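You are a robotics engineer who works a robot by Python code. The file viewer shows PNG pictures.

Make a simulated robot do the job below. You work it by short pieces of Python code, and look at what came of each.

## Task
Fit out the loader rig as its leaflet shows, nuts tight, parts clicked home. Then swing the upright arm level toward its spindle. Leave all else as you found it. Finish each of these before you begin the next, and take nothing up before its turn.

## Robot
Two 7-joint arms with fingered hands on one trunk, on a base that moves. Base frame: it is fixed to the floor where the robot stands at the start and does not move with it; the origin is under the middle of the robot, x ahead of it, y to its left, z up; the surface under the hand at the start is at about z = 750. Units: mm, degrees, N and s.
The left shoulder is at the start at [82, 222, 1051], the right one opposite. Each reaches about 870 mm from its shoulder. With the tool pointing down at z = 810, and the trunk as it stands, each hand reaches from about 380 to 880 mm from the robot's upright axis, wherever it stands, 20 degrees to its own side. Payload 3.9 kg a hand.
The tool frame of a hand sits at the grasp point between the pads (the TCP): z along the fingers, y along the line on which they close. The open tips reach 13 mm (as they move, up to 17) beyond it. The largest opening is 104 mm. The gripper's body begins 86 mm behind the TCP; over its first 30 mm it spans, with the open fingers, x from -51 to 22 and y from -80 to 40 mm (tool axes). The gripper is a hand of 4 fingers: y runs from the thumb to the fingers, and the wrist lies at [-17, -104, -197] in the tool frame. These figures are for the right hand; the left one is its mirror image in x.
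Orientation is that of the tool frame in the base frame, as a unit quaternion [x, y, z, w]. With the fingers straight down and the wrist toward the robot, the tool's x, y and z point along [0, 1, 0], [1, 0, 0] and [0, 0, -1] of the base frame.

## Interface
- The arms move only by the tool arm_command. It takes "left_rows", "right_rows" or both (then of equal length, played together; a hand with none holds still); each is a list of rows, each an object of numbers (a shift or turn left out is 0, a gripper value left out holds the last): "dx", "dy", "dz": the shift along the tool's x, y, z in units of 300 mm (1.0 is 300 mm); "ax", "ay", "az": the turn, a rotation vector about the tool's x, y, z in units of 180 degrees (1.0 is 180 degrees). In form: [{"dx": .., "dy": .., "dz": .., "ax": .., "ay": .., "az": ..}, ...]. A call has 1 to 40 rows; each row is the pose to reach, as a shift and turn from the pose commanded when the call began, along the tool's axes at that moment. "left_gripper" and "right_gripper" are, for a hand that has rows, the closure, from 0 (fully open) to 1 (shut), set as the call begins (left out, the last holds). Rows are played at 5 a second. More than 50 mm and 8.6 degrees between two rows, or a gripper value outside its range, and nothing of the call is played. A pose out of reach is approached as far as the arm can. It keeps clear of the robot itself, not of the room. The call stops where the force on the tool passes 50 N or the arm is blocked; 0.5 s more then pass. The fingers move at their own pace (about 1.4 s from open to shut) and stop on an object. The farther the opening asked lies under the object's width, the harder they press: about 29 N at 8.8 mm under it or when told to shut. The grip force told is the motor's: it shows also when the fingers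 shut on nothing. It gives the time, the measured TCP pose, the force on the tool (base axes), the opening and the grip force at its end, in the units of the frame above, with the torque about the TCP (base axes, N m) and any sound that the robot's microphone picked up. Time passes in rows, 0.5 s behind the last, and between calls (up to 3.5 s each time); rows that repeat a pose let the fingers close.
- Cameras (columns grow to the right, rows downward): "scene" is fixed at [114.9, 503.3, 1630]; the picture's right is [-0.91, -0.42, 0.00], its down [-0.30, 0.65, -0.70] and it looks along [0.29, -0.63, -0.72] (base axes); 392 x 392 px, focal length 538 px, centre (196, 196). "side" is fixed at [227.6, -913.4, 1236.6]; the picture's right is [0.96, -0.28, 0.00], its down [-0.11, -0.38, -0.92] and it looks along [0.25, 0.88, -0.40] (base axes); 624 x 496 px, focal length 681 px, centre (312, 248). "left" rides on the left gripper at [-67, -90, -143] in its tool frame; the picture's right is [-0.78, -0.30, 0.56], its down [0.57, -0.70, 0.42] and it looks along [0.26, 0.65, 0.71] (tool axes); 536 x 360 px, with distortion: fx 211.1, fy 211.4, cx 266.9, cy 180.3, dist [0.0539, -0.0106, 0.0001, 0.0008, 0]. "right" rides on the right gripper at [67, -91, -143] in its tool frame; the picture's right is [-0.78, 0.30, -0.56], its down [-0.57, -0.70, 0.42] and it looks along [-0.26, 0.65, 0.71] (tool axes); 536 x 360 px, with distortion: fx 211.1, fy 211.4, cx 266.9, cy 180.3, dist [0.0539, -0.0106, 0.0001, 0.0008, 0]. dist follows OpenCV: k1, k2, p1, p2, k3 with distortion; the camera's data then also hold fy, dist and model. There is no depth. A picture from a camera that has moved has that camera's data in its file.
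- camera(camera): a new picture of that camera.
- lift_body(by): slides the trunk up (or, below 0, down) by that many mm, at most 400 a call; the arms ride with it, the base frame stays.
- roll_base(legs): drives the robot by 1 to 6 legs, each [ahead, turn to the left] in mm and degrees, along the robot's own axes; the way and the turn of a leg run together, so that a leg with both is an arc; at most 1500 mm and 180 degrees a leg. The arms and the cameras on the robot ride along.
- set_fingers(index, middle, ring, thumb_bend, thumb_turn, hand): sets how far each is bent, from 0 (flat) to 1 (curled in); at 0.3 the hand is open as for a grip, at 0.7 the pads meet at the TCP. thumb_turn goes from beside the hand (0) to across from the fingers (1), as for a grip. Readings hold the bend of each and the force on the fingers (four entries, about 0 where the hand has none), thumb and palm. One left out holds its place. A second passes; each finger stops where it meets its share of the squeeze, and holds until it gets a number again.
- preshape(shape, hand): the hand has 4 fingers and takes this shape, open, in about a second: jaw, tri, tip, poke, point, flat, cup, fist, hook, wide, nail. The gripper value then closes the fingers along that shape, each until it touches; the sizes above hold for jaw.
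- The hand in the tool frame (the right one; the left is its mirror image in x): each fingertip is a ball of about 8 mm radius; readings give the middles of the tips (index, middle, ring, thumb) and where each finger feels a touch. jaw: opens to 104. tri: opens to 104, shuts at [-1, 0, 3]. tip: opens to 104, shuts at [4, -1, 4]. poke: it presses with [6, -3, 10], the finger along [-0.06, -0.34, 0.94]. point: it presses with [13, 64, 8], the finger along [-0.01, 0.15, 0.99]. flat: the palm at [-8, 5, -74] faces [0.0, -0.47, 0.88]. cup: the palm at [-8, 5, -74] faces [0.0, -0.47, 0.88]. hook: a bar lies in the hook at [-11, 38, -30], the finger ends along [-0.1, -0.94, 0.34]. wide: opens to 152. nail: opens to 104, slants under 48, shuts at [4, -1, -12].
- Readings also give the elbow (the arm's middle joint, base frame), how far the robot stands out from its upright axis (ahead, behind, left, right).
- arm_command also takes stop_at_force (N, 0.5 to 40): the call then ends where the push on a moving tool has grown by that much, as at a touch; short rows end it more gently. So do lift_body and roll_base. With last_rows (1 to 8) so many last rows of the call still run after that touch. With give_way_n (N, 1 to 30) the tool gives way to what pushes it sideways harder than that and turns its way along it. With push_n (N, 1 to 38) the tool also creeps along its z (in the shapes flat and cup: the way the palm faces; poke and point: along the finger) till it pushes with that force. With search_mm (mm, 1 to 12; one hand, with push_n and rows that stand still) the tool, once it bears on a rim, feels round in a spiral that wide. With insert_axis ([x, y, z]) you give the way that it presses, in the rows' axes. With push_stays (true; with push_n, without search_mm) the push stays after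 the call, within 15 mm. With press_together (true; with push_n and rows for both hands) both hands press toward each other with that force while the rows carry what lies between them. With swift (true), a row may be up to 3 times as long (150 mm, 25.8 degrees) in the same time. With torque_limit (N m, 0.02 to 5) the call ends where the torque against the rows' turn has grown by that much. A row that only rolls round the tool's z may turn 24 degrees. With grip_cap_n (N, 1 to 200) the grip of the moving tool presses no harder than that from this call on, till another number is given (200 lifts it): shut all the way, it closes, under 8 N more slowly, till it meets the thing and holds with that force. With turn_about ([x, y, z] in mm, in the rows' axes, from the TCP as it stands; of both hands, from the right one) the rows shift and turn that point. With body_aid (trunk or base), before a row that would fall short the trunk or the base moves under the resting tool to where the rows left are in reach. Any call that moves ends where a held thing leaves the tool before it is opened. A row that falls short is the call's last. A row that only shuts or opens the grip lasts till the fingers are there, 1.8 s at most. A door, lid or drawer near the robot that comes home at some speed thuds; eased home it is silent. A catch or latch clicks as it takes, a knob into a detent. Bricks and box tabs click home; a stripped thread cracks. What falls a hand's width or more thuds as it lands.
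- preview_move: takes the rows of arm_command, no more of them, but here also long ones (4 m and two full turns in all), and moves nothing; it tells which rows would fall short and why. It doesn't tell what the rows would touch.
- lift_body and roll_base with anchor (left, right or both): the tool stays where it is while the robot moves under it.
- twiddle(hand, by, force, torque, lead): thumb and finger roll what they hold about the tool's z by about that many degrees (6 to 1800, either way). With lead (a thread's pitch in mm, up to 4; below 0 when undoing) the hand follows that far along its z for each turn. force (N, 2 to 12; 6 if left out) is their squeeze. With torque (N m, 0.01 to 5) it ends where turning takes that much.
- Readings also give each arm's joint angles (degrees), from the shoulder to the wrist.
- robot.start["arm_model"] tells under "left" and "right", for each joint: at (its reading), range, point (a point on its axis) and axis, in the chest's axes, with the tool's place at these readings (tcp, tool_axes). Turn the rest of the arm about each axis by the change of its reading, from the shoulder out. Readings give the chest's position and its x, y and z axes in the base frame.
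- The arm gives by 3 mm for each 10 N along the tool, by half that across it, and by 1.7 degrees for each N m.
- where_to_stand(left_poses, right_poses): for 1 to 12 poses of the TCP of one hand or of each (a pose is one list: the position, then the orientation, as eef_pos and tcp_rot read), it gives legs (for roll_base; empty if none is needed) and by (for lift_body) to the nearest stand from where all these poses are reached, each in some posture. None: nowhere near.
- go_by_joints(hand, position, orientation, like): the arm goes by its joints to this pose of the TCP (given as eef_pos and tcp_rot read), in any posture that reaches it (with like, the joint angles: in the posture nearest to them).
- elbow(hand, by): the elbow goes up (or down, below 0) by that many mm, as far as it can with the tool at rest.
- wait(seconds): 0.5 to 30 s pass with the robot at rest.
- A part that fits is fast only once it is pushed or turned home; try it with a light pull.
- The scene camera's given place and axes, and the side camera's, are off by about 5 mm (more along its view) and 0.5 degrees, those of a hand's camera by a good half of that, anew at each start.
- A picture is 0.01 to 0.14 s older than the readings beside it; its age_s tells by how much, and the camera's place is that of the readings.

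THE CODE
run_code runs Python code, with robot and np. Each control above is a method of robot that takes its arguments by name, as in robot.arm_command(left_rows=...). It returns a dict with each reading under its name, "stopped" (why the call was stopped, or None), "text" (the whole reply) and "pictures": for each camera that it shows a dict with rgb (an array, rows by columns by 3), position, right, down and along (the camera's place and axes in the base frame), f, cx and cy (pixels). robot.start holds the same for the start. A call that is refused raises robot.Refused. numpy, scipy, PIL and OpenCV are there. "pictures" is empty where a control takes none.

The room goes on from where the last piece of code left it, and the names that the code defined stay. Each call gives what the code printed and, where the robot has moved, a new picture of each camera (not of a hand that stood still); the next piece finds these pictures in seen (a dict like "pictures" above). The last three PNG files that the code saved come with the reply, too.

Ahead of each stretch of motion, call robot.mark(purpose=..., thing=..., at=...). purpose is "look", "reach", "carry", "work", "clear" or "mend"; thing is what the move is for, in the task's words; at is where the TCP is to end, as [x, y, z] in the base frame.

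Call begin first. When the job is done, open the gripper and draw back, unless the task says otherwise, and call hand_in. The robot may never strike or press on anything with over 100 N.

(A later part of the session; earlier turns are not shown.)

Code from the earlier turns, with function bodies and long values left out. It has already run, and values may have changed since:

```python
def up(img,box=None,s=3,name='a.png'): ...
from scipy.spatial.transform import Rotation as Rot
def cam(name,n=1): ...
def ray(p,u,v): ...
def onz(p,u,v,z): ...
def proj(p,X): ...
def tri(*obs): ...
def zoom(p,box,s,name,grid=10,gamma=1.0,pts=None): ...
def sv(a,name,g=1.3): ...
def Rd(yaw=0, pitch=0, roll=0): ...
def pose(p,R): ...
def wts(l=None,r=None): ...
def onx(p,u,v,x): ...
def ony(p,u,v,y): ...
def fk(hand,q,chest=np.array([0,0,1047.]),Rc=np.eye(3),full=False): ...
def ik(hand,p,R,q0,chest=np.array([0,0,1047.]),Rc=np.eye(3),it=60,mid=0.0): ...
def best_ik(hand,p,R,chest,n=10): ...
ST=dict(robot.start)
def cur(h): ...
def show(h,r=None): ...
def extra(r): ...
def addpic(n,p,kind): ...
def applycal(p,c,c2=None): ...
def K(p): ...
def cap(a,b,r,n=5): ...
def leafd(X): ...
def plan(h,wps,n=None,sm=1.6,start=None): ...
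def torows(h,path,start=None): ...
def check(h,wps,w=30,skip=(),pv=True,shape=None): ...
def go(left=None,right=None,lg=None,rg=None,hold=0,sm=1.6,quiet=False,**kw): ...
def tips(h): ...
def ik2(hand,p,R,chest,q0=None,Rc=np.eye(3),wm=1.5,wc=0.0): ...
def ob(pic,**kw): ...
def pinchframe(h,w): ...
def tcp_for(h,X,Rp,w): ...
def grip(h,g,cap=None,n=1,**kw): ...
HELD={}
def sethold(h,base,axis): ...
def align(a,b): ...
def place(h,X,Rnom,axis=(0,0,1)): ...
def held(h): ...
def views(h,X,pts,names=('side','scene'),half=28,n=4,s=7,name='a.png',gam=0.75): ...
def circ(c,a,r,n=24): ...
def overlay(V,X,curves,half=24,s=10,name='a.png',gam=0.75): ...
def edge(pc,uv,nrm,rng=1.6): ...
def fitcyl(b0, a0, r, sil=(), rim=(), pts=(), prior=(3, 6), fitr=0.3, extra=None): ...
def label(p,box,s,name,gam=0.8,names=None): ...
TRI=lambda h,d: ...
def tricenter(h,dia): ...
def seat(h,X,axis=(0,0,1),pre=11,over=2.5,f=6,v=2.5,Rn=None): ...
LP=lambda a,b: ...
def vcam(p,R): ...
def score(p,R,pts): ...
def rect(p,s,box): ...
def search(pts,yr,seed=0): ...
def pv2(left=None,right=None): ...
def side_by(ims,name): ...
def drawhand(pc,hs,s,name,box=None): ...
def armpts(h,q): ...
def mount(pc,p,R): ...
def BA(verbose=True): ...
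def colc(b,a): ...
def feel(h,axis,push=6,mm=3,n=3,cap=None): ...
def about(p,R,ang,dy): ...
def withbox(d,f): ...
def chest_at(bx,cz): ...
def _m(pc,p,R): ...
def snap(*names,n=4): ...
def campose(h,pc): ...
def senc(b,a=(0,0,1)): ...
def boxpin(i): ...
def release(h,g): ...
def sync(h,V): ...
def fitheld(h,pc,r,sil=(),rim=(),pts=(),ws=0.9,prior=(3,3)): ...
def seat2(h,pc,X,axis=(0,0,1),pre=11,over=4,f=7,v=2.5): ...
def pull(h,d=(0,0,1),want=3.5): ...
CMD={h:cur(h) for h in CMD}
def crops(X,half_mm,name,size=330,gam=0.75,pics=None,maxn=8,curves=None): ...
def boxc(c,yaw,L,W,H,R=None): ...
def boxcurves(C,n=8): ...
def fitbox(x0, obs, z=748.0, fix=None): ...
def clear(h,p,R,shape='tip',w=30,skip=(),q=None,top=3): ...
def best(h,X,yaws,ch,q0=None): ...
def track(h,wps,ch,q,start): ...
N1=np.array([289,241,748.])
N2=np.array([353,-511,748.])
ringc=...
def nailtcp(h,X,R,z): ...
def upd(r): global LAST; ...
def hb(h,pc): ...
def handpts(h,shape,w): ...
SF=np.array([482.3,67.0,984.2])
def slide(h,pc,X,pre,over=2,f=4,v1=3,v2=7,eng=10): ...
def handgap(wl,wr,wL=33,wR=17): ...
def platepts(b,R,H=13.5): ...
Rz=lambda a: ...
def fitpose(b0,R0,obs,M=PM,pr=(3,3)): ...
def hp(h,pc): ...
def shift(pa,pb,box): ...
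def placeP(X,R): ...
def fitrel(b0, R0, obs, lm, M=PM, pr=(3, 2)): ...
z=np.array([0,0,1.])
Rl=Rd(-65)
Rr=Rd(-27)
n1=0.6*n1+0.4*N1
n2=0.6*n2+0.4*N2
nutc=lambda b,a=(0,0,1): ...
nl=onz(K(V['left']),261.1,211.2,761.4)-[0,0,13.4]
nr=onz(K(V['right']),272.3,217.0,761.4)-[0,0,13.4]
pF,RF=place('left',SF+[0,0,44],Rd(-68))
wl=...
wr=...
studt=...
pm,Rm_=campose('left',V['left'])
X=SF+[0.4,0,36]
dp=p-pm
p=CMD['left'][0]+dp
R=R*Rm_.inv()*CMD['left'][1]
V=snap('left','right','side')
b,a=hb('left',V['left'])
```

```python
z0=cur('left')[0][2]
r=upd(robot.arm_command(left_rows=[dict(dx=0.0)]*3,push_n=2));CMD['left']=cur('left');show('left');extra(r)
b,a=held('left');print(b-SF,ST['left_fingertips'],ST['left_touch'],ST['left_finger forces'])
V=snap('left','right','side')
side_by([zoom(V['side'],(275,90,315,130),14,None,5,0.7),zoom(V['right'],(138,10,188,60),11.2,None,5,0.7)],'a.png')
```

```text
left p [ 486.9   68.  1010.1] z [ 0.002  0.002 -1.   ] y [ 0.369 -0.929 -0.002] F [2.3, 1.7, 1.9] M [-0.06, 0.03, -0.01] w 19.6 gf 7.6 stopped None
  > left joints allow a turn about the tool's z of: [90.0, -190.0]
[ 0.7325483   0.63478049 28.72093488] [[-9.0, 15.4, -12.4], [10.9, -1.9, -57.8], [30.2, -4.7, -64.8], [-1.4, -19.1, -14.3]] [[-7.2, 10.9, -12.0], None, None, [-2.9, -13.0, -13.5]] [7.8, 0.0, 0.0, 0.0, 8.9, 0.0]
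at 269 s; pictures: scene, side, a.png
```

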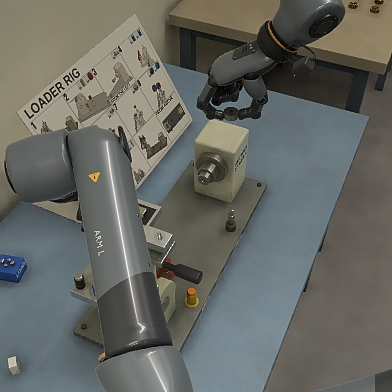

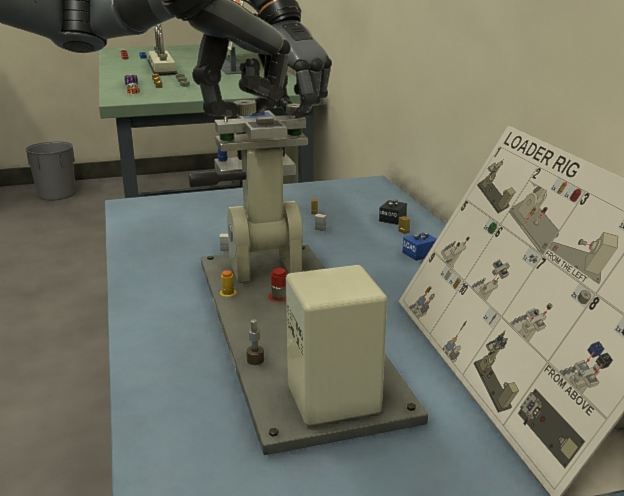

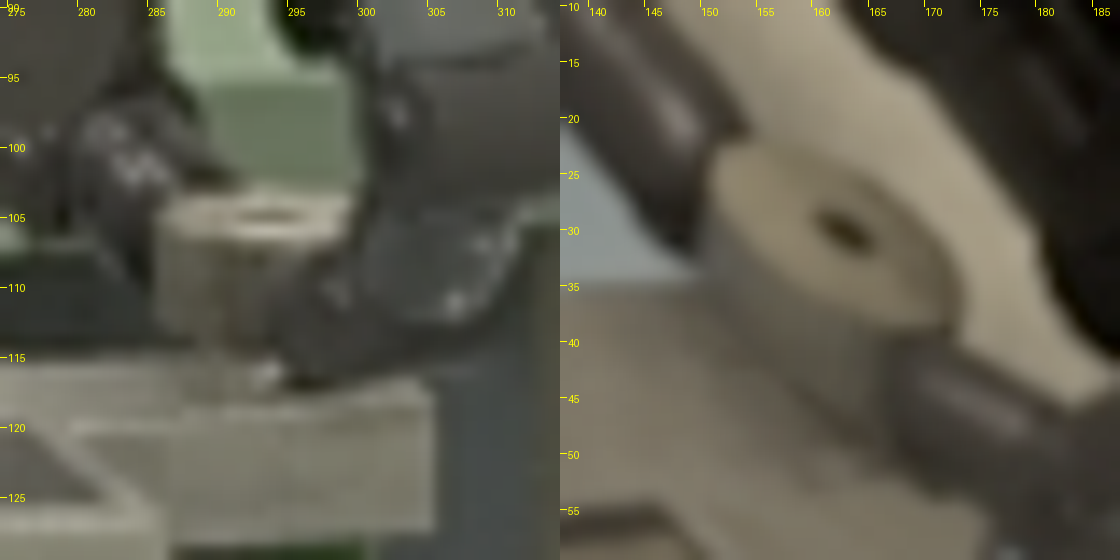

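```python
Vt=V
r=upd(robot.twiddle(hand='left',by=720,force=6,torque=0.12,lead=1.25));CMD['left']=cur('left');print(r['text'][-900:]);show('left');print(ST['left_fingertips'],ST['left_finger forces'])
V=snap('left','right','side')
side_by([zoom(V['side'],(275,90,315,130),14,None,5,0.7),zoom(V['right'],(138,10,188,60),11.2,None,5,0.7),zoom(V['left'],(235,180,305,250),8,None,5,0.7)],'a.png')
```

```text
.8]
right_eef_pos: [367.6, -170.3, 1066.8]
right_tcp_rot: [0.608, 0.794, 0.002, 0.001]
right_force: [0.1, -1.1, 0.2]
right_mean force: [0.11, -0.03, -0.38]
right_moment: [-0.01, 0.0, 0.02]
right_gripper_width: 19.3
right_grip_force: 7.3
right_shape: nail
right_bend: [0.73, 1.0, 1.0, 0.5, 1.0]
right_finger forces: [6.7, 0.0, 0.0, 0.1, 6.8, 0.1]
right_fingertips: [[8.7, 15.5, -11.6], [-10.9, -2.3, -56.8], [-30.5, -4.0, -64.2], [1.4, -18.6, -13.1]]
right_touch: [[7.7, 11.2, -12.6], -, -, [3.4, -12.7, -13.1]]
right_joint angles: [-35.0, 137.6, 34.0, 116.0, -79.7, 31.6, -141.9]
right_elbow: [42.3, -415.7, 1419.1]
trunk travel left (down, up): [-684.0, 256.0]
robot x, y, heading: [-130.5, -0.8, 0.1]
stands out: [774.0, 235.0, 291.0, 497.0]
chest position: [-128.9, -0.9, 1230.1]
chest axes: [[1.0, 0.0039, -0.0002], [-0.0039, 1.0, 0.0001], [0.0002, -0.0001, 1.0]]
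fingers rolled: 227.0
strokes: 4
left p [ 483.7   67.9 1013.1] z [ 0.017  0.005 -1.   ] y [-0.975 -0.223 -0.017] F [0.1, 0.0, 0.6] M [0.0, -0.01, 0.0] w 28.8 gf 0.2 stopped None
[[-9.0, 22.3, -11.3], [11.4, -3.3, -46.3], [29.7, -6.2, -54.2], [-1.7, -22.9, -13.6]] [0.0, 0.0, 0.0, 0.0, 0.1, 0.1]
at 358 s; pictures: scene, left, side, a.png
```

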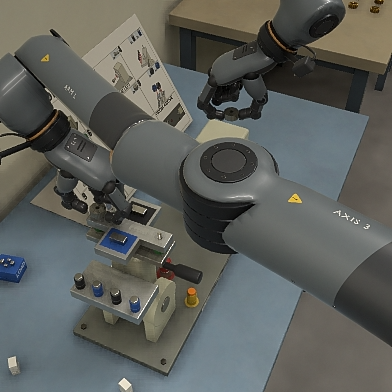

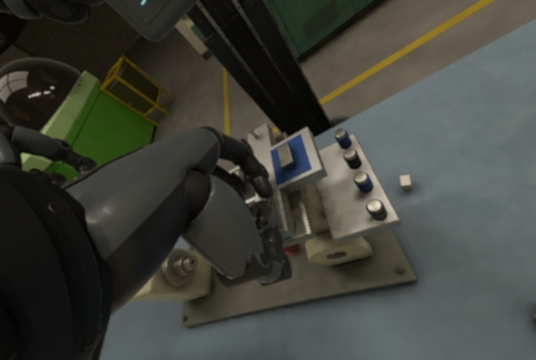

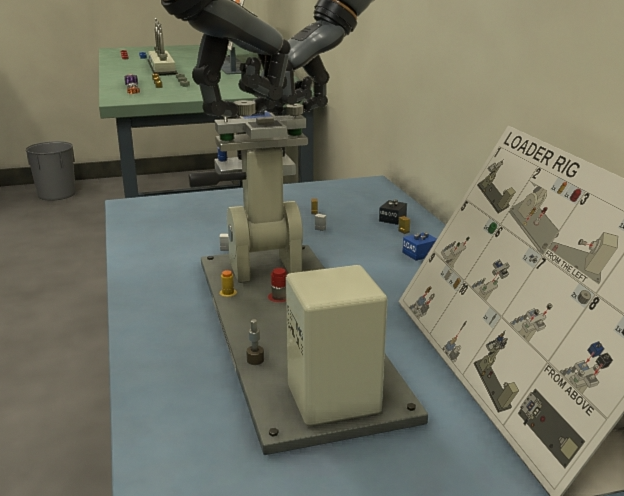

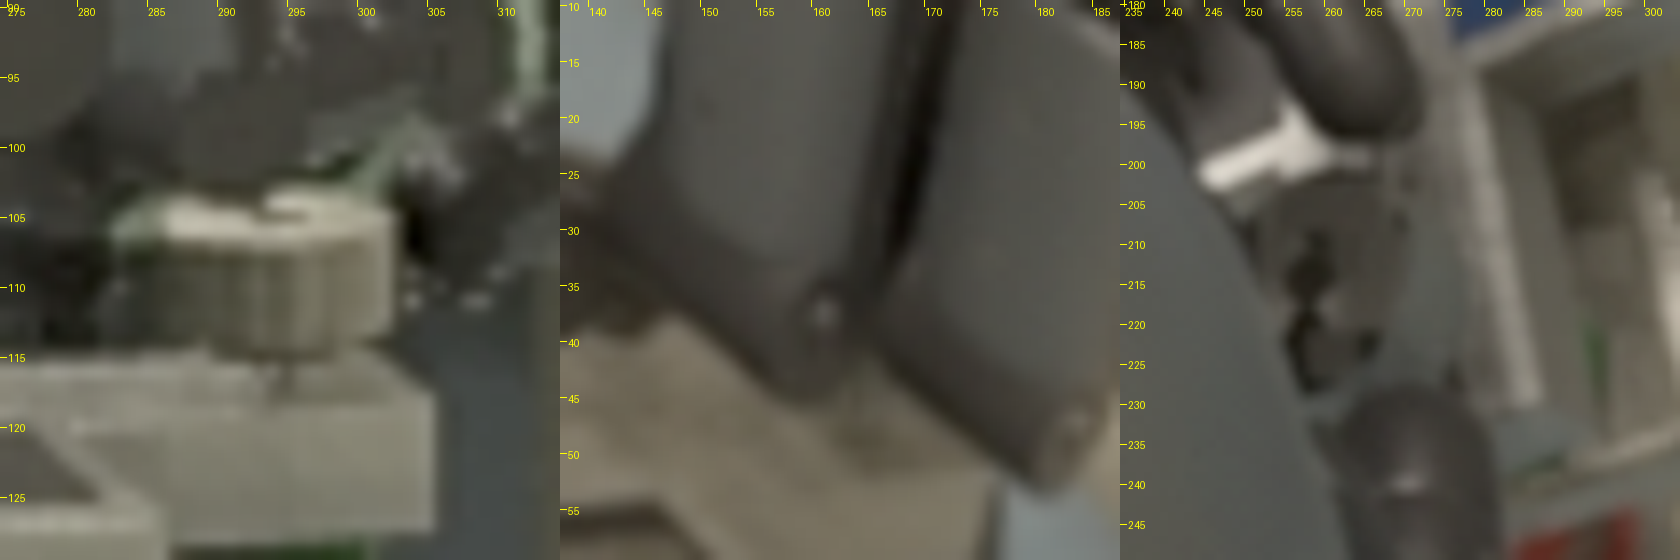

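```python
print(r['text'][:2200]);print({k:v for k,v in r.items() if k not in('text','pictures') and not k.startswith(('left_','right_'))})
Vs=snap('scene','side','left','right',n=6)
side_by([zoom(Vt['side'],(275,90,315,130),16,None,5,0.7),zoom(Vs['side'],(275,90,315,130),16,None,5,0.7)],'a.png')
zoom(Vs['scene'],(40,150,200,290),7,'b.png',10,0.7)
zoom(Vs['right'],(0,0,260,140),5,'c.png',10,0.7)
```

```text
clock: 357.6
left_eef_pos: [483.7, 67.9, 1013.1]
left_tcp_rot: [0.782, -0.623, 0.005, -0.007]
left_force: [0.1, 0.0, 0.6]
left_mean force: [-0.67, 0.3, -0.11]
left_moment: [0.0, -0.01, 0.0]
left_gripper_width: 28.8
left_grip_force: 0.2
left_shape: nail
left_bend: [0.7, 0.93, 0.95, 0.5, 1.0]
left_finger forces: [0.0, 0.0, 0.0, 0.0, 0.1, 0.1]
left_fingertips: [[-9.0, 22.3, -11.3], [11.4, -3.3, -46.3], [29.7, -6.2, -54.2], [-1.7, -22.9, -13.6]]
left_joint angles: [90.2, 10.5, -70.0, 21.3, 111.7, -116.0, -133.9]
left_elbow: [244.6, 158.4, 1241.8]
right_eef_pos: [367.6, -170.3, 1066.8]
right_tcp_rot: [0.608, 0.794, 0.002, 0.001]
right_force: [0.1, -1.1, 0.2]
right_mean force: [0.11, -0.03, -0.38]
right_moment: [-0.01, 0.0, 0.02]
right_gripper_width: 19.3
right_grip_force: 7.3
right_shape: nail
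right_bend: [0.73, 1.0, 1.0, 0.5, 1.0]
right_finger forces: [6.7, 0.0, 0.0, 0.1, 6.8, 0.1]
right_fingertips: [[8.7, 15.5, -11.6], [-10.9, -2.3, -56.8], [-30.5, -4.0, -64.2], [1.4, -18.6, -13.1]]
right_touch: [[7.7, 11.2, -12.6], -, -, [3.4, -12.7, -13.1]]
right_joint angles: [-35.0, 137.6, 34.0, 116.0, -79.7, 31.6, -141.9]
right_elbow: [42.3, -415.7, 1419.1]
trunk travel left (down, up): [-684.0, 256.0]
robot x, y, heading: [-130.5, -0.8, 0.1]
stands out: [774.0, 235.0, 291.0, 497.0]
chest position: [-128.9, -0.9, 1230.1]
chest axes: [[1.0, 0.0039, -0.0002], [-0.0039, 1.0, 0.0001], [0.0002, -0.0001, 1.0]]
fingers rolled: 227.0
strokes: 4
{'stopped': None, 'clock': 357.6, 'trunk travel left (down, up)': [-684.0, 256.0], 'robot x, y, heading': [-130.5, -0.8, 0.1], 'stands out': [774.0, 235.0, 291.0, 497.0], 'chest position': [-128.9, -0.9, 1230.1], 'chest axes': [[1.0, 0.0039, -0.0002], [-0.0039, 1.0, 0.0001], [0.0002, -0.0001, 1.0]], 'fingers rolled': 227.0, 'strokes': 4}
at 358 s; pictures: a.png, b.png, c.png
```

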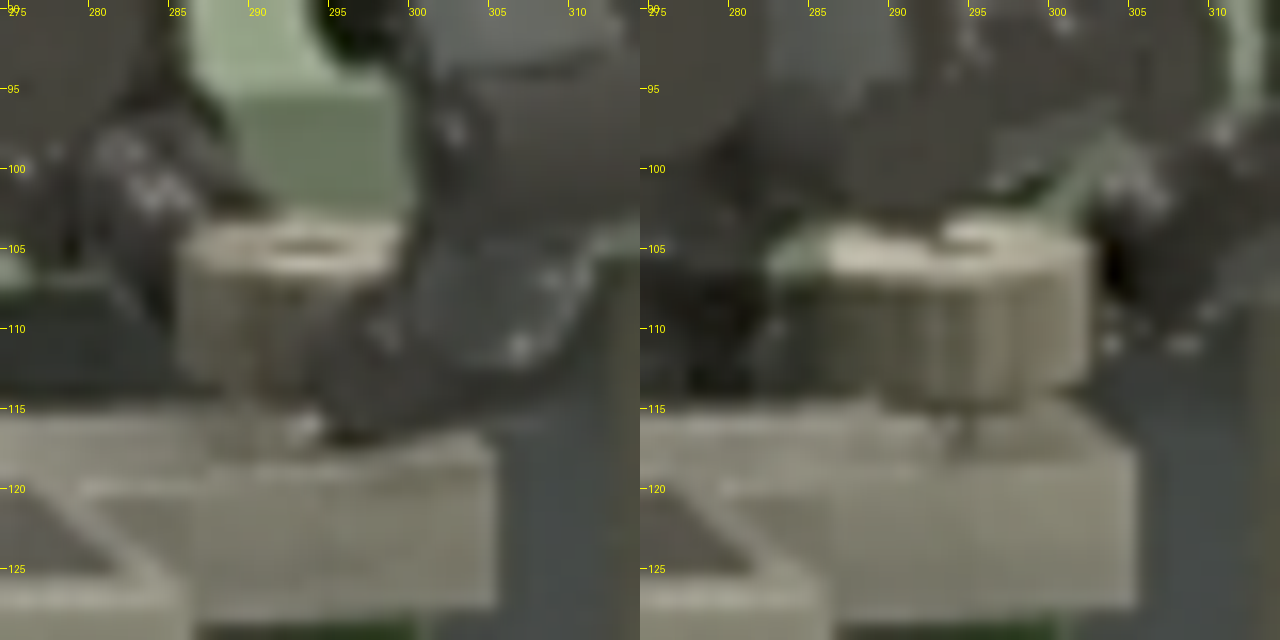

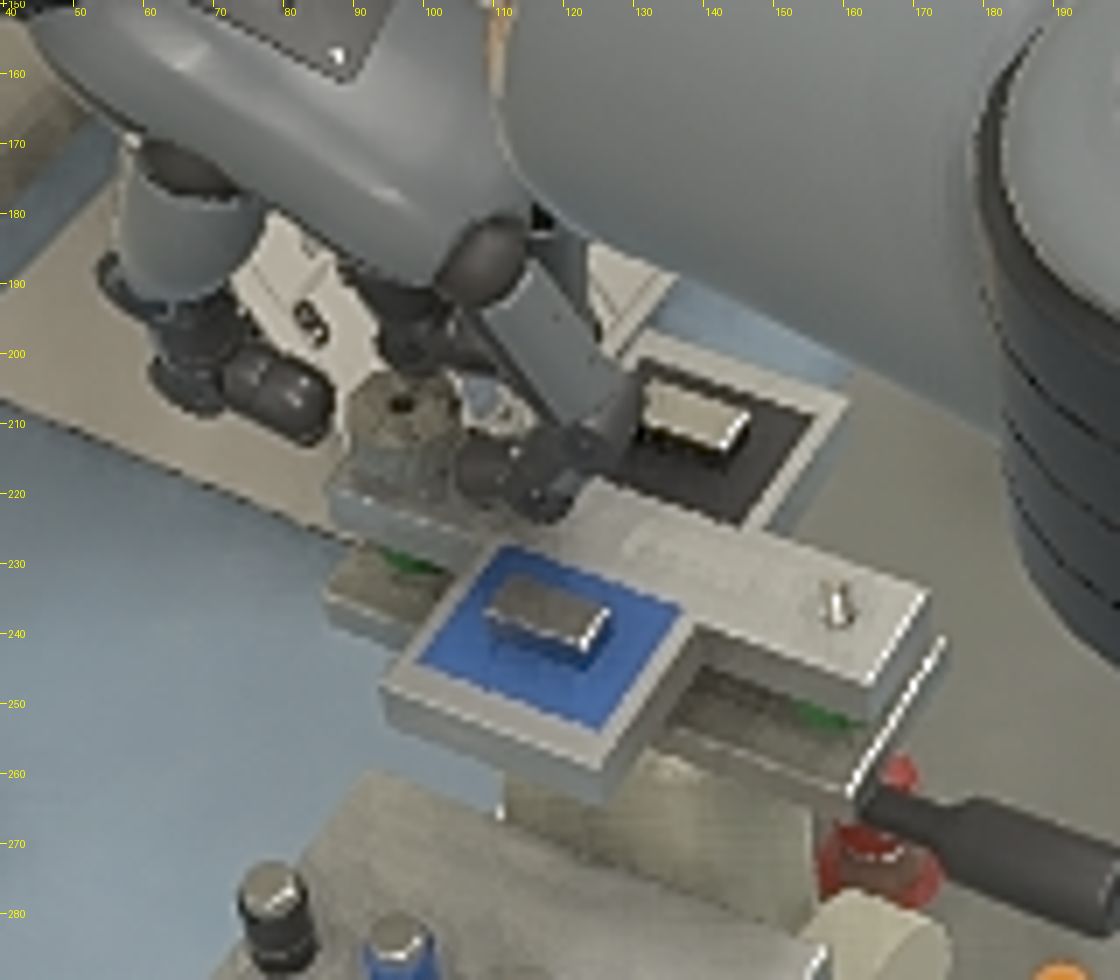

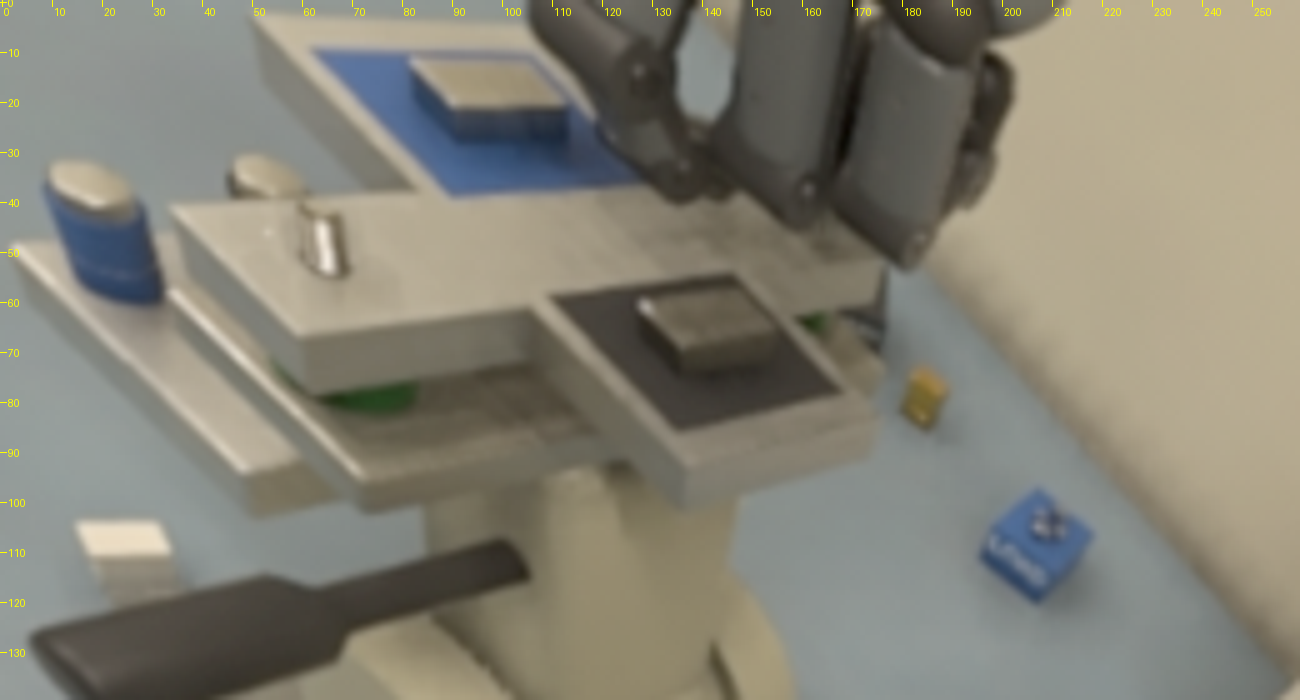

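```python
CT={'left':np.array([-4.0,-1.2,3.6]),'right':np.array([4.0,-1.2,3.6])}
def nutpose(h,C,yaw):
    R=Rd(yaw);return np.array(C,float)-R.apply(CT[h]),R
AX=SF+[0.6,0,0]
p0,R0=CMD['left']
def arc(h,C0,C1,y0,y1,n):
    return [nutpose(h,np.array(C0,float)+(np.array(C1,float)-C0)*t,y0+(y1-y0)*t) for t in np.linspace(0,1,n+1)[1:]]
Ctop=np.r_[AX[:2],1046.]
wl=[(p0+[0,0,16],R0,12)]+arc('left',np.r_[AX[:2],1032.],Ctop,-167,30,8)
check('left',wl,w=36,skip=('table',),pv=False);pv2(left=wl)
q=np.array(ST['left_joint angles'])
for yw in list(range(-160,61,20)):
    p,R=nutpose('left',np.r_[AX[:2],1021.],yw);q,e,m=ik2('left',p,R,np.array(ST['chest position']),q);print(yw,q.round(),round(e,1),round(m),clear('left',p,R,'tip',36,skip=('studF',),q=q,top=2))
```

```text
left 29 rows; q end [ 86.  49. -82. 108.  57. -91. 109.] err 0.0 min margin 0 [(10.0, 'bar', 0, [-8, 26, -12]), (10.0, 'wing', 0, [-8, 26, -12]), (11.2, 'studF', 0, [12, 8, -24]), (28.4, 'keyK', 4, [-8, 26, -12])]
left hand would fall short: row 26, 27, 28, 29 (row 26: joint 6 at its end (1 is at the shoulder); short by 2.0 mm and 178.0 degrees; another posture of the arm reaches the last pose; with body_aid the robot looks for a place from which the rows are in reach)
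-160 [  89.   16.  -69.   30.  117. -114. -123.] 0.0 1 [(2.2, 'bar', [-7, 26, 4]), (2.2, 'wing', [-7, 26, 4])]
-140 [  85.   29.  -68.   48.  123. -101. -100.] 0.0 14 [(2.3, 'bar', [-7, 26, 4]), (2.7, 'wing', [-7, 26, 4])]
-120 [ 81.  39. -66.  63. 123. -87. -80.] 0.0 28 [(4.3, 'bar', [0, -26, 2]), (5.9, 'wing', [-7, 26, 4])]
-100 [ 77.  47. -65.  78. 118. -72. -59.] 0.0 43 [(6.4, 'bar', [0, -26, 2]), (12.6, 'wing', [-7, 26, 4])]
-80 [ 75.  55. -67.  91. 109. -59. -35.] 0.0 53 [(7.3, 'bar', [0, -26, 2]), (18.9, 'wing', [0, -26, 2])]
-60 [ 73.  60. -69. 102.  92. -50.  -4.] 0.0 42 [(6.2, 'bar', [0, -26, 2]), (11.7, 'wing', [0, -26, 2])]
-40 [ 70.  61. -70. 109.  70. -52.  29.] 0.0 35 [(4.1, 'bar', [0, -26, 2]), (6.4, 'wing', [0, -26, 2])]
-20 [ 69.  59. -70. 112.  54. -62.  56.] 0.0 32 [(3.2, 'bar', [0, -26, 2]), (3.8, 'wing', [0, -26, 2])]
0 [ 70.  55. -72. 112.  47. -75.  78.] 0.0 32 [(3.2, 'bar', [0, -26, 2]), (3.3, 'wing', [0, -26, 2])]
20 [ 74.  50. -75. 110.  47. -88.  97.] 0.0 27 [(3.2, 'bar', [0, -26, 2]), (3.3, 'wing', [0, -26, 2])]
40 [ 80.  44. -79. 104.  54. -99. 116.] 0.0 16 [(3.2, 'bar', [0, -26, 2]), (4.0, 'wing', [0, -26, 2])]
60 [  87.   38.  -84.   96.   66. -105.  134.] 0.0 10 [(4.3, 'bar', [0, -26, 2]), (6.7, 'wing', [0, -26, 2])]
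at 358 s; pictures: scene, side
```

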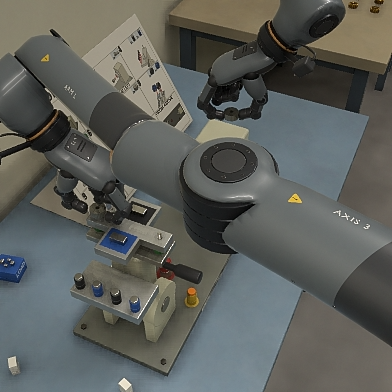

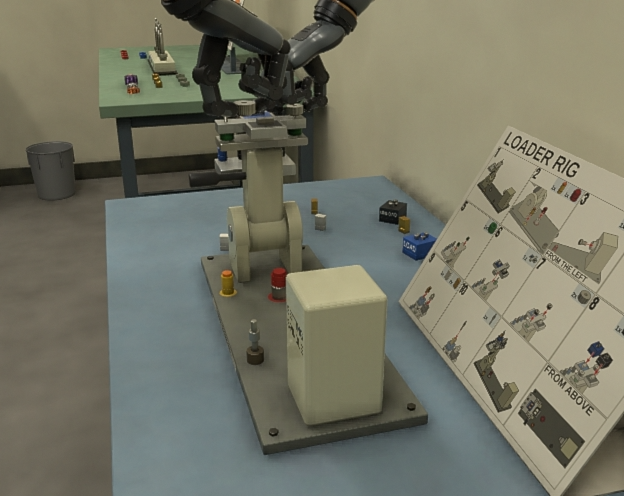

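```python
def yawof(R): y=R.apply([0,1,0]);return np.degrees(np.arctan2(y[1],y[0]))
def ease(total,step):
    # angles of the rows, with a soft start and end
    n=int(np.ceil(abs(total)/step))+1;w=np.ones(n);w[0]=w[-1]=0.5;return np.cumsum(w)/w.sum()*total
def roll(h,deg,step=22,pre=(),post=(),g=None,dz0=0.,c=None,**kw):
    c=CT[h] if c is None else c;rows=[dict(dz=d/300) for d in pre];d=pre[-1] if len(pre) else 0.
    rows+=[dict(dz=d/300,az=float(a/180)) for a in ease(deg,step)];rows+=[dict(dz=x/300,az=float(deg/180)) for x in post]
    a={h+'_rows':rows,'turn_about':[float(x) for x in c]}
    if g is not None:a[h+'_gripper']=g
    p0,R0=CMD[h];r=upd(robot.arm_command(**a,**kw))
    R1=R0*Rot.from_euler('z',deg,degrees=True);p1=p0+R0.apply(c+[0,0,(post[-1] if len(post) else d)])-R1.apply(c)
    CMD[h]=cur(h) if (r['stopped'] or 'push_n' in kw or np.linalg.norm(p1-cur(h)[0])>4) else (p1,R1)
    p,R=cur(h);print(h,'yaw %.0f'%yawof(R),'C',(p+R.apply(c)).round(1),'z',R.apply([0,0,1]).round(3)[:2],'F',ST[h+'_force'],'M',ST[h+'_moment'],'w',ST[h+'_gripper_width'],'gf',ST[h+'_grip_force'],r['stopped'] or '',ST.get('heard','') if 'heard' in r else '','t',r['clock']);return r
robot.mark(purpose='mend',thing='nut',at=[486,70,1025])
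r=go(left=[(p0+[0,0,14],R0,9),nutpose('left',np.r_[AX[:2],1040.],-150)+(12,)],lg=0.63,sm=0.8,quiet=True)
r=roll('left',-160)
r=upd(robot.preshape(shape='tip',hand='left'))
pn,Rn=nutpose('left',np.r_[AX[:2],1022.],10)
r=go(left=[(CMD['left'][0],CMD['left'][1]),(pn,Rn,5)],lg=0.62,sm=1.0,hold=1)
print(ST['left_fingertips'],tips('left')[[0,3]].round(1),ST['left_touch'])
V=snap('left','right','side','scene')
NB=SF+[0,0,29.5]
overlay({'left':V['left'],'side':V['side']},NB+[0,0,4],nutc(NB),half=20,s=16,name='a.png')
overlay({'right':V['right'],'scene':V['scene']},NB+[0,0,4],nutc(NB),half=20,s=16,name='b.png')
```

```text
> left joints allow a turn about the tool's z of: [10.0, -100.0]
left yaw 10 C [ 482.8   68.  1040.1] z [-0.001 -0.002] F [-0.2, -0.3, 0.6] M [0.02, -0.05, -0.04] w 38.0 gf 0.0   t 362.1
left p [ 482.3   71.2 1024.7] z [-0.006 -0.    -1.   ] y [ 0.984  0.176 -0.006] F [0.1, -0.3, -0.2] M [0.03, 0.02, 0.0] w 39.9 gf 0.0 stopped None
   err [-1.1  0.1 -0.9] [-0.03  0.32  0.14] q [118.2, 49.3, -124.2, 112.7, 65.4, -50.4, 107.9]
  > left joints allow a turn about the tool's z of: [40.0, -130.0]
[[-8.7, 26.0, 3.8], [11.4, -3.3, -46.3], [29.8, -7.1, -53.6], [0.5, -29.2, 3.0]] [[ 509.4   67.2 1020.7]
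 [ 453.5   66.6 1021.9]] None
at 365 s; pictures: scene, left, side, a.png, b.png
```

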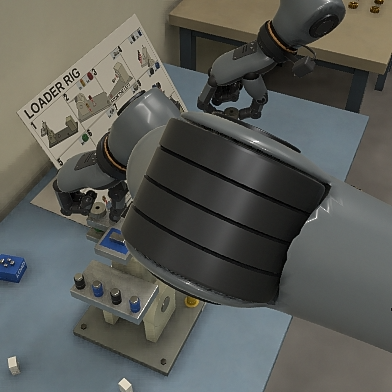

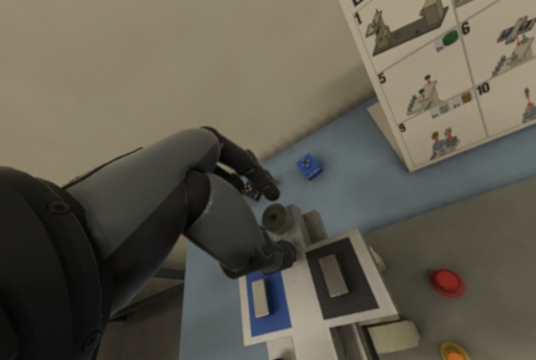

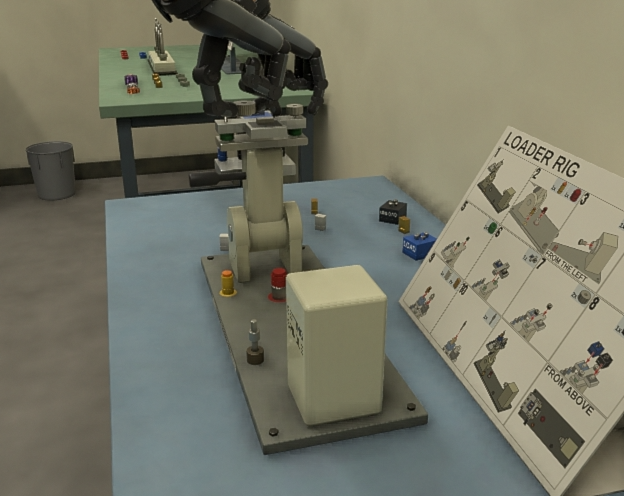

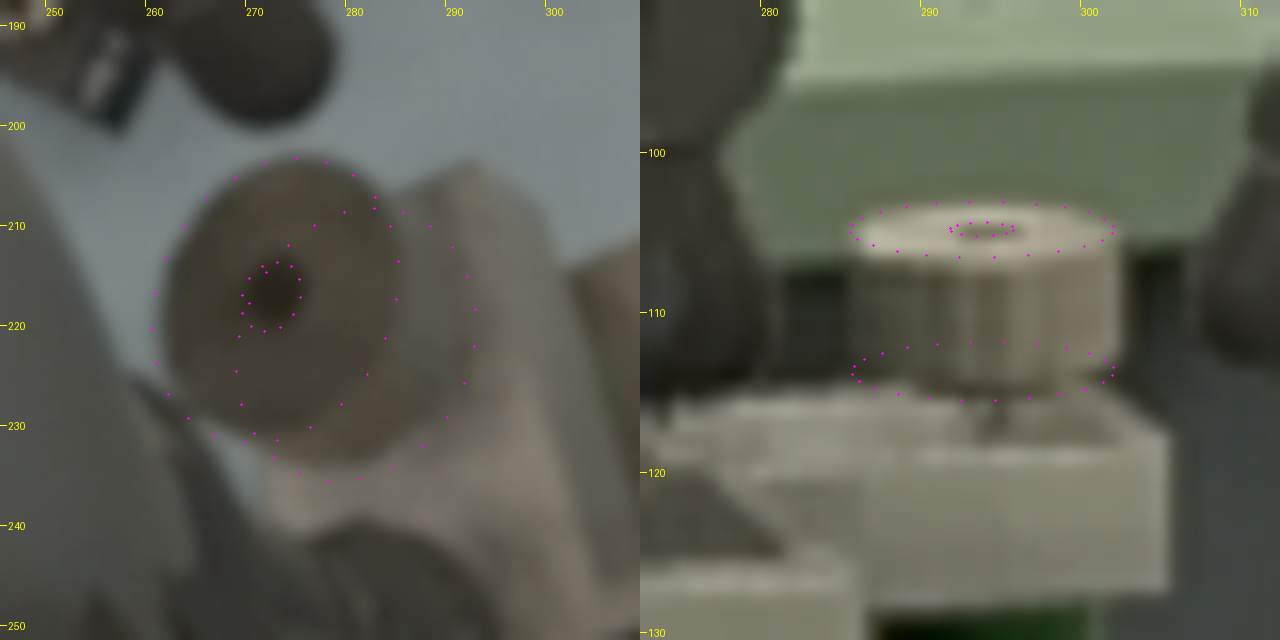

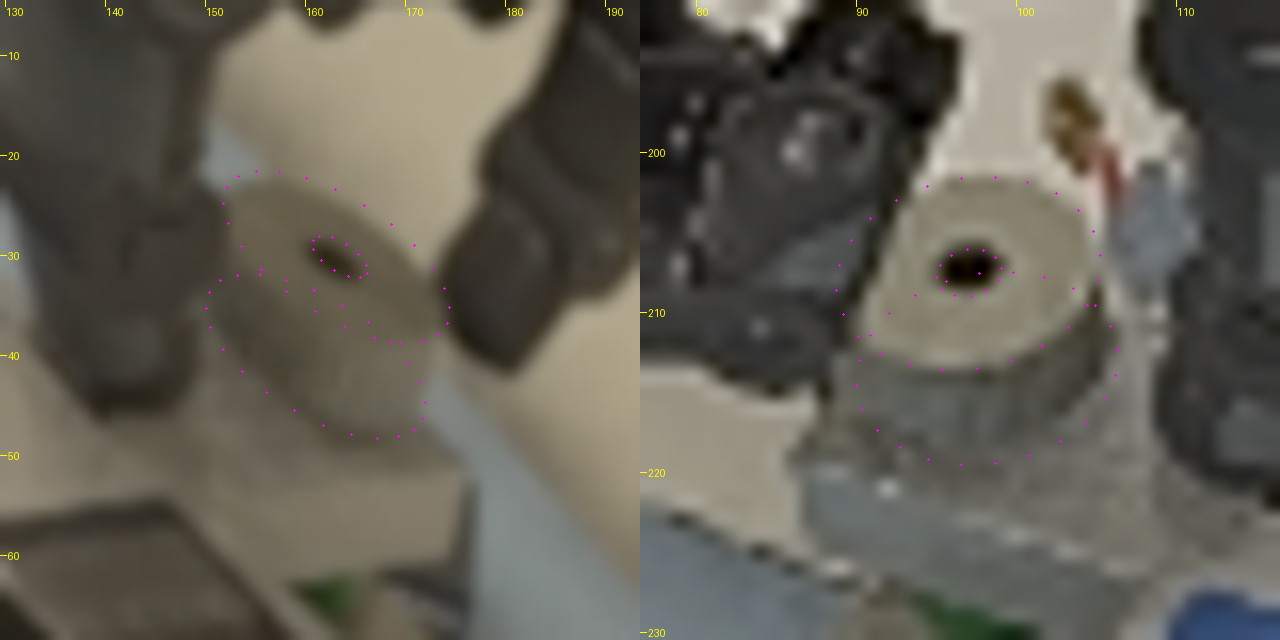

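```python
print(ST['left_elbow'],ST['chest position'])
def pvroll(h,deg,step=15):
    rows=[dict(az=float(a/180)) for a in ease(deg,step)]
    t=robot.preview_move(**{h+'_rows':rows})['text'];print('\n'.join(l for l in t.split('\n') if 'fingertips' not in l))
pvroll('left',155);pvroll('left',100)
q=np.array(ST['left_joint angles']);ch=np.array(ST['chest position'])
def elb(h,q): return fk(h,q,ch,np.array(ST['chest axes']).T,True)[2]
print(elb('left',q).round())
for yw in list(range(10,-151,-20)):
    p,R=nutpose('left',np.r_[AX[:2],1021.],yw);q,e,m=ik2('left',p,R,ch,q,wc=0.3);print(yw,q.round(),round(e,1),round(m),elb('left',q)[3].round())
```

```text
[193.0, 309.7, 1396.7] [-129.5, -0.3, 1229.3]
every row is in reach
every row is in reach
[[ -60.  153. 1229.]
 [ -42.  214. 1258.]
 [  22.  248. 1305.]
 [ 193.  310. 1400.]
 [ 255.  239. 1338.]
 [ 378.   69. 1222.]
 [ 411.   75. 1178.]]
10 [ 118.   50. -124.  113.   65.  -50.  108.] 0.1 23 [ 192.  312. 1400.]
-10 [ 117.   55. -127.  114.   60.  -36.   91.] 1.0 20 [ 182.  336. 1397.]
-30 [ 119.   55. -131.  112.   66.  -20.   69.] 3.1 16 [ 176.  339. 1403.]
-50 [ 127.   48. -147.  107.   56.    6.   68.] 14.3 0 [ 176.  304. 1428.]
-70 [ 121.   46. -147.   90.   22.   31.   85.] 4.0 0 [ 194.  303. 1402.]
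-90 [ 116.   41. -146.   77.   18.   50.   75.] 1.5 1 [ 211.  286. 1381.]
-110 [ 111.   35. -145.   63.   14.   67.   64.] 1.8 2 [ 228.  263. 1353.]
-130 [ 106.   28. -146.   48.   11.   84.   51.] 2.4 1 [ 242.  235. 1320.]
-150 [ 101.   20. -147.   31.    6.  100.   38.] 4.1 0 [ 249.  206. 1282.]
at 365 s; pictures: scene, side
```

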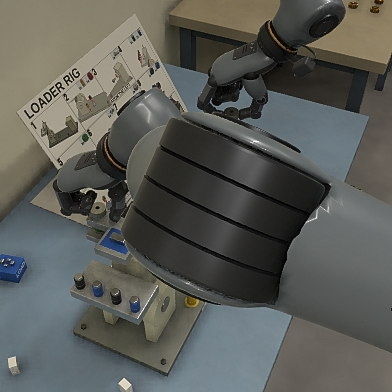

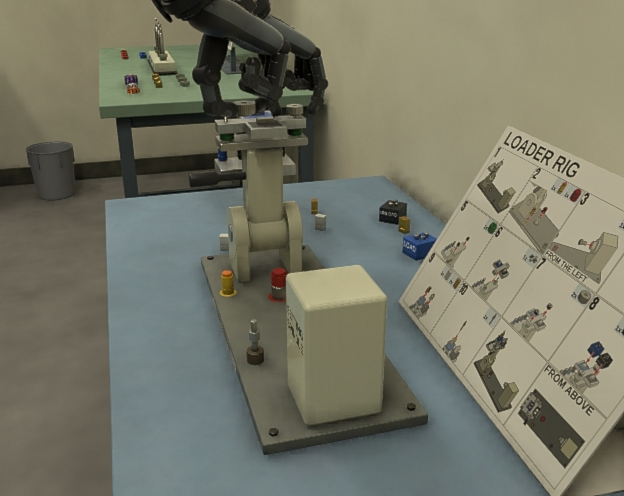

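```python
r=upd(robot.elbow(hand='left',by=-200));extra(r);show('left');print(ST['left_elbow'],ST['left_joint angles'],ST['left_touch'])
V=snap('left','side');sync('left',V)
pn,Rn=nutpose('left',np.r_[AX[:2],1022.3],10)
print(pn-CMD['left'][0]);pvroll('left',155)
overlay({'left':V['left'],'side':V['side']},NB+[0,0,4],nutc(NB),half=20,s=16,name='a.png')
```

```text
left p [ 483.2   72.  1025.9] z [-0.003  0.003 -1.   ] y [ 0.985  0.173 -0.003] F [0.2, 0.6, -0.1] M [0.01, 0.01, 0.0] w 40.0 gf 0.0 stopped None
[202.6, 376.3, 1208.2] [69.9, 50.9, -70.0, 110.9, 45.2, -83.5, 86.1] None
[ 0.42603708 -0.34759808  0.29259083]
every row is in reach
at 367 s; pictures: scene, side, a.png
```

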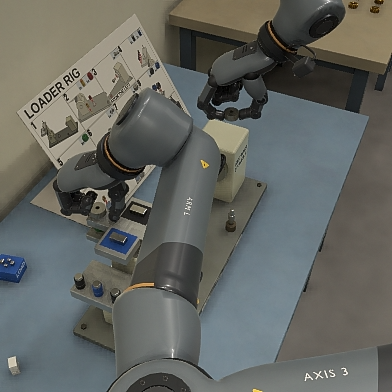

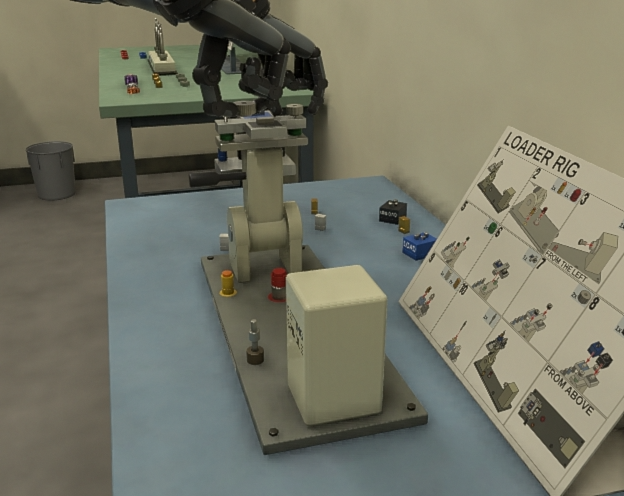

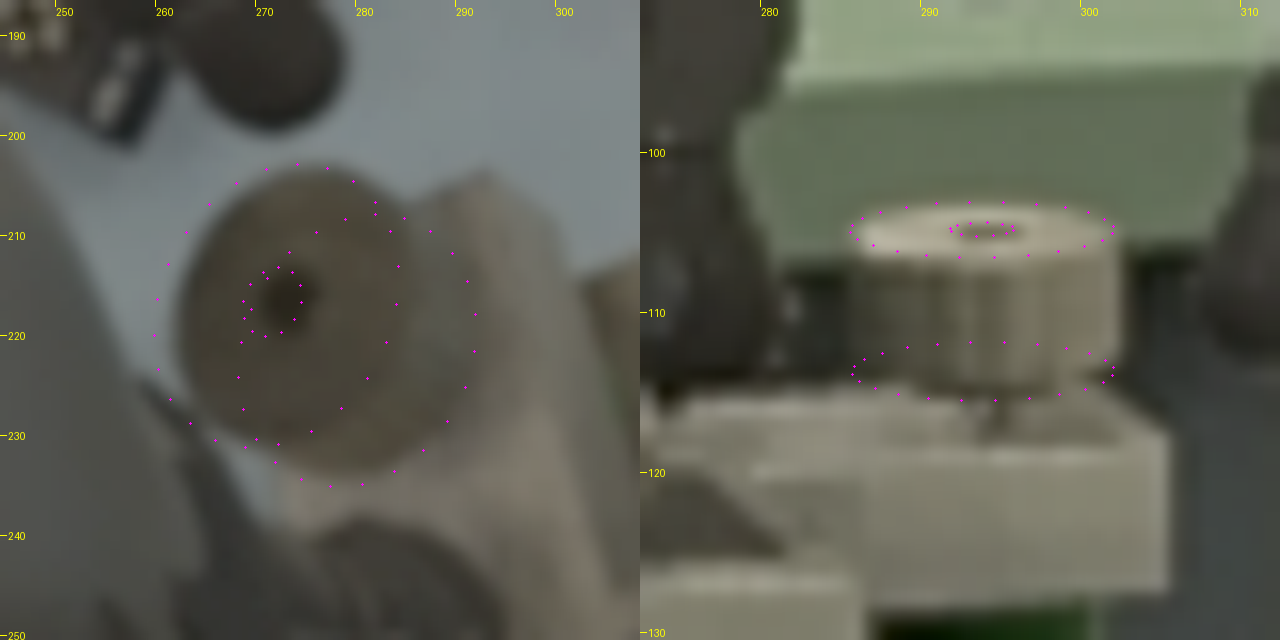

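```python
AX=np.array([482.6,66.2,984.2])
pn,Rn=nutpose('left',np.r_[AX[:2],1022.3],10)
robot.mark(purpose='work',thing='nut',at=[float(x) for x in pn])
r=go(left=[(pn,Rn,4)],lg=1.0,grip_cap_n=9,sm=0.5,hold=2);print(ST['left_fingertips'],ST['left_touch'],ST['left_finger forces'])
CT['left']=np.array([-3.8,-1.2,3.4])
r=roll('left',155,step=15,push_n=3,torque_limit=0.15);print(ST['left_fingertips'],ST['left_touch'],ST['left_finger forces'],ST['left_joint angles']);extra(r)
V=snap('left','right','side','scene')
overlay({'left':V['left'],'side':V['side']},NB+[0,0,4],nutc(NB),half=20,s=16,name='a.png')
overlay({'right':V['right'],'scene':V['scene']},NB+[0,0,4],nutc(NB),half=20,s=16,name='b.png')
```

```text
left p [ 484.6   70.1 1026.5] z [ 0.  0. -1.] y [0.985 0.173 0.   ] F [-0.1, 1.0, 0.6] M [0.01, -0.02, 0.02] w 19.6 gf 4.3 stopped None
   err [ 1.5 -0.2  0.6] [ 0.    0.   -0.02] q [70.0, 50.7, -70.1, 110.7, 45.2, -83.4, 86.1]
  > left joints allow a turn about the tool's z of: [170.0, -110.0]
[[-8.1, 17.5, 4.6], [10.5, -3.7, -45.2], [29.8, -7.1, -53.6], [0.0, -21.7, 3.4]] [[-7.1, 11.5, 4.6], None, None, [-0.7, -14.1, 4.1]] [1.8, 0.1, 0.0, 0.0, 1.6, 0.0]
left yaw -145 C [ 483.    68.  1020.3] z [ 0.009 -0.005] F [-0.6, 2.4, 3.5] M [0.0, 0.1, 0.02] w 21.7 gf 9.0   t 370.5
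[[-8.1, 14.8, 4.0], [10.6, -2.1, -58.7], [30.0, -4.7, -63.8], [-1.4, -20.2, 2.8]] [[-7.1, 11.7, 5.0], None, None, [-0.5, -13.9, 2.6]] [9.7, 0.1, 0.0, 0.1, 9.0, 0.0] [81.4, 24.1, -55.3, 45.1, 110.1, -108.0, -103.2]
  > left joints allow a turn about the tool's z of: [10.0, -260.0]
at 370 s; pictures: scene, left, side, a.png, b.png
```

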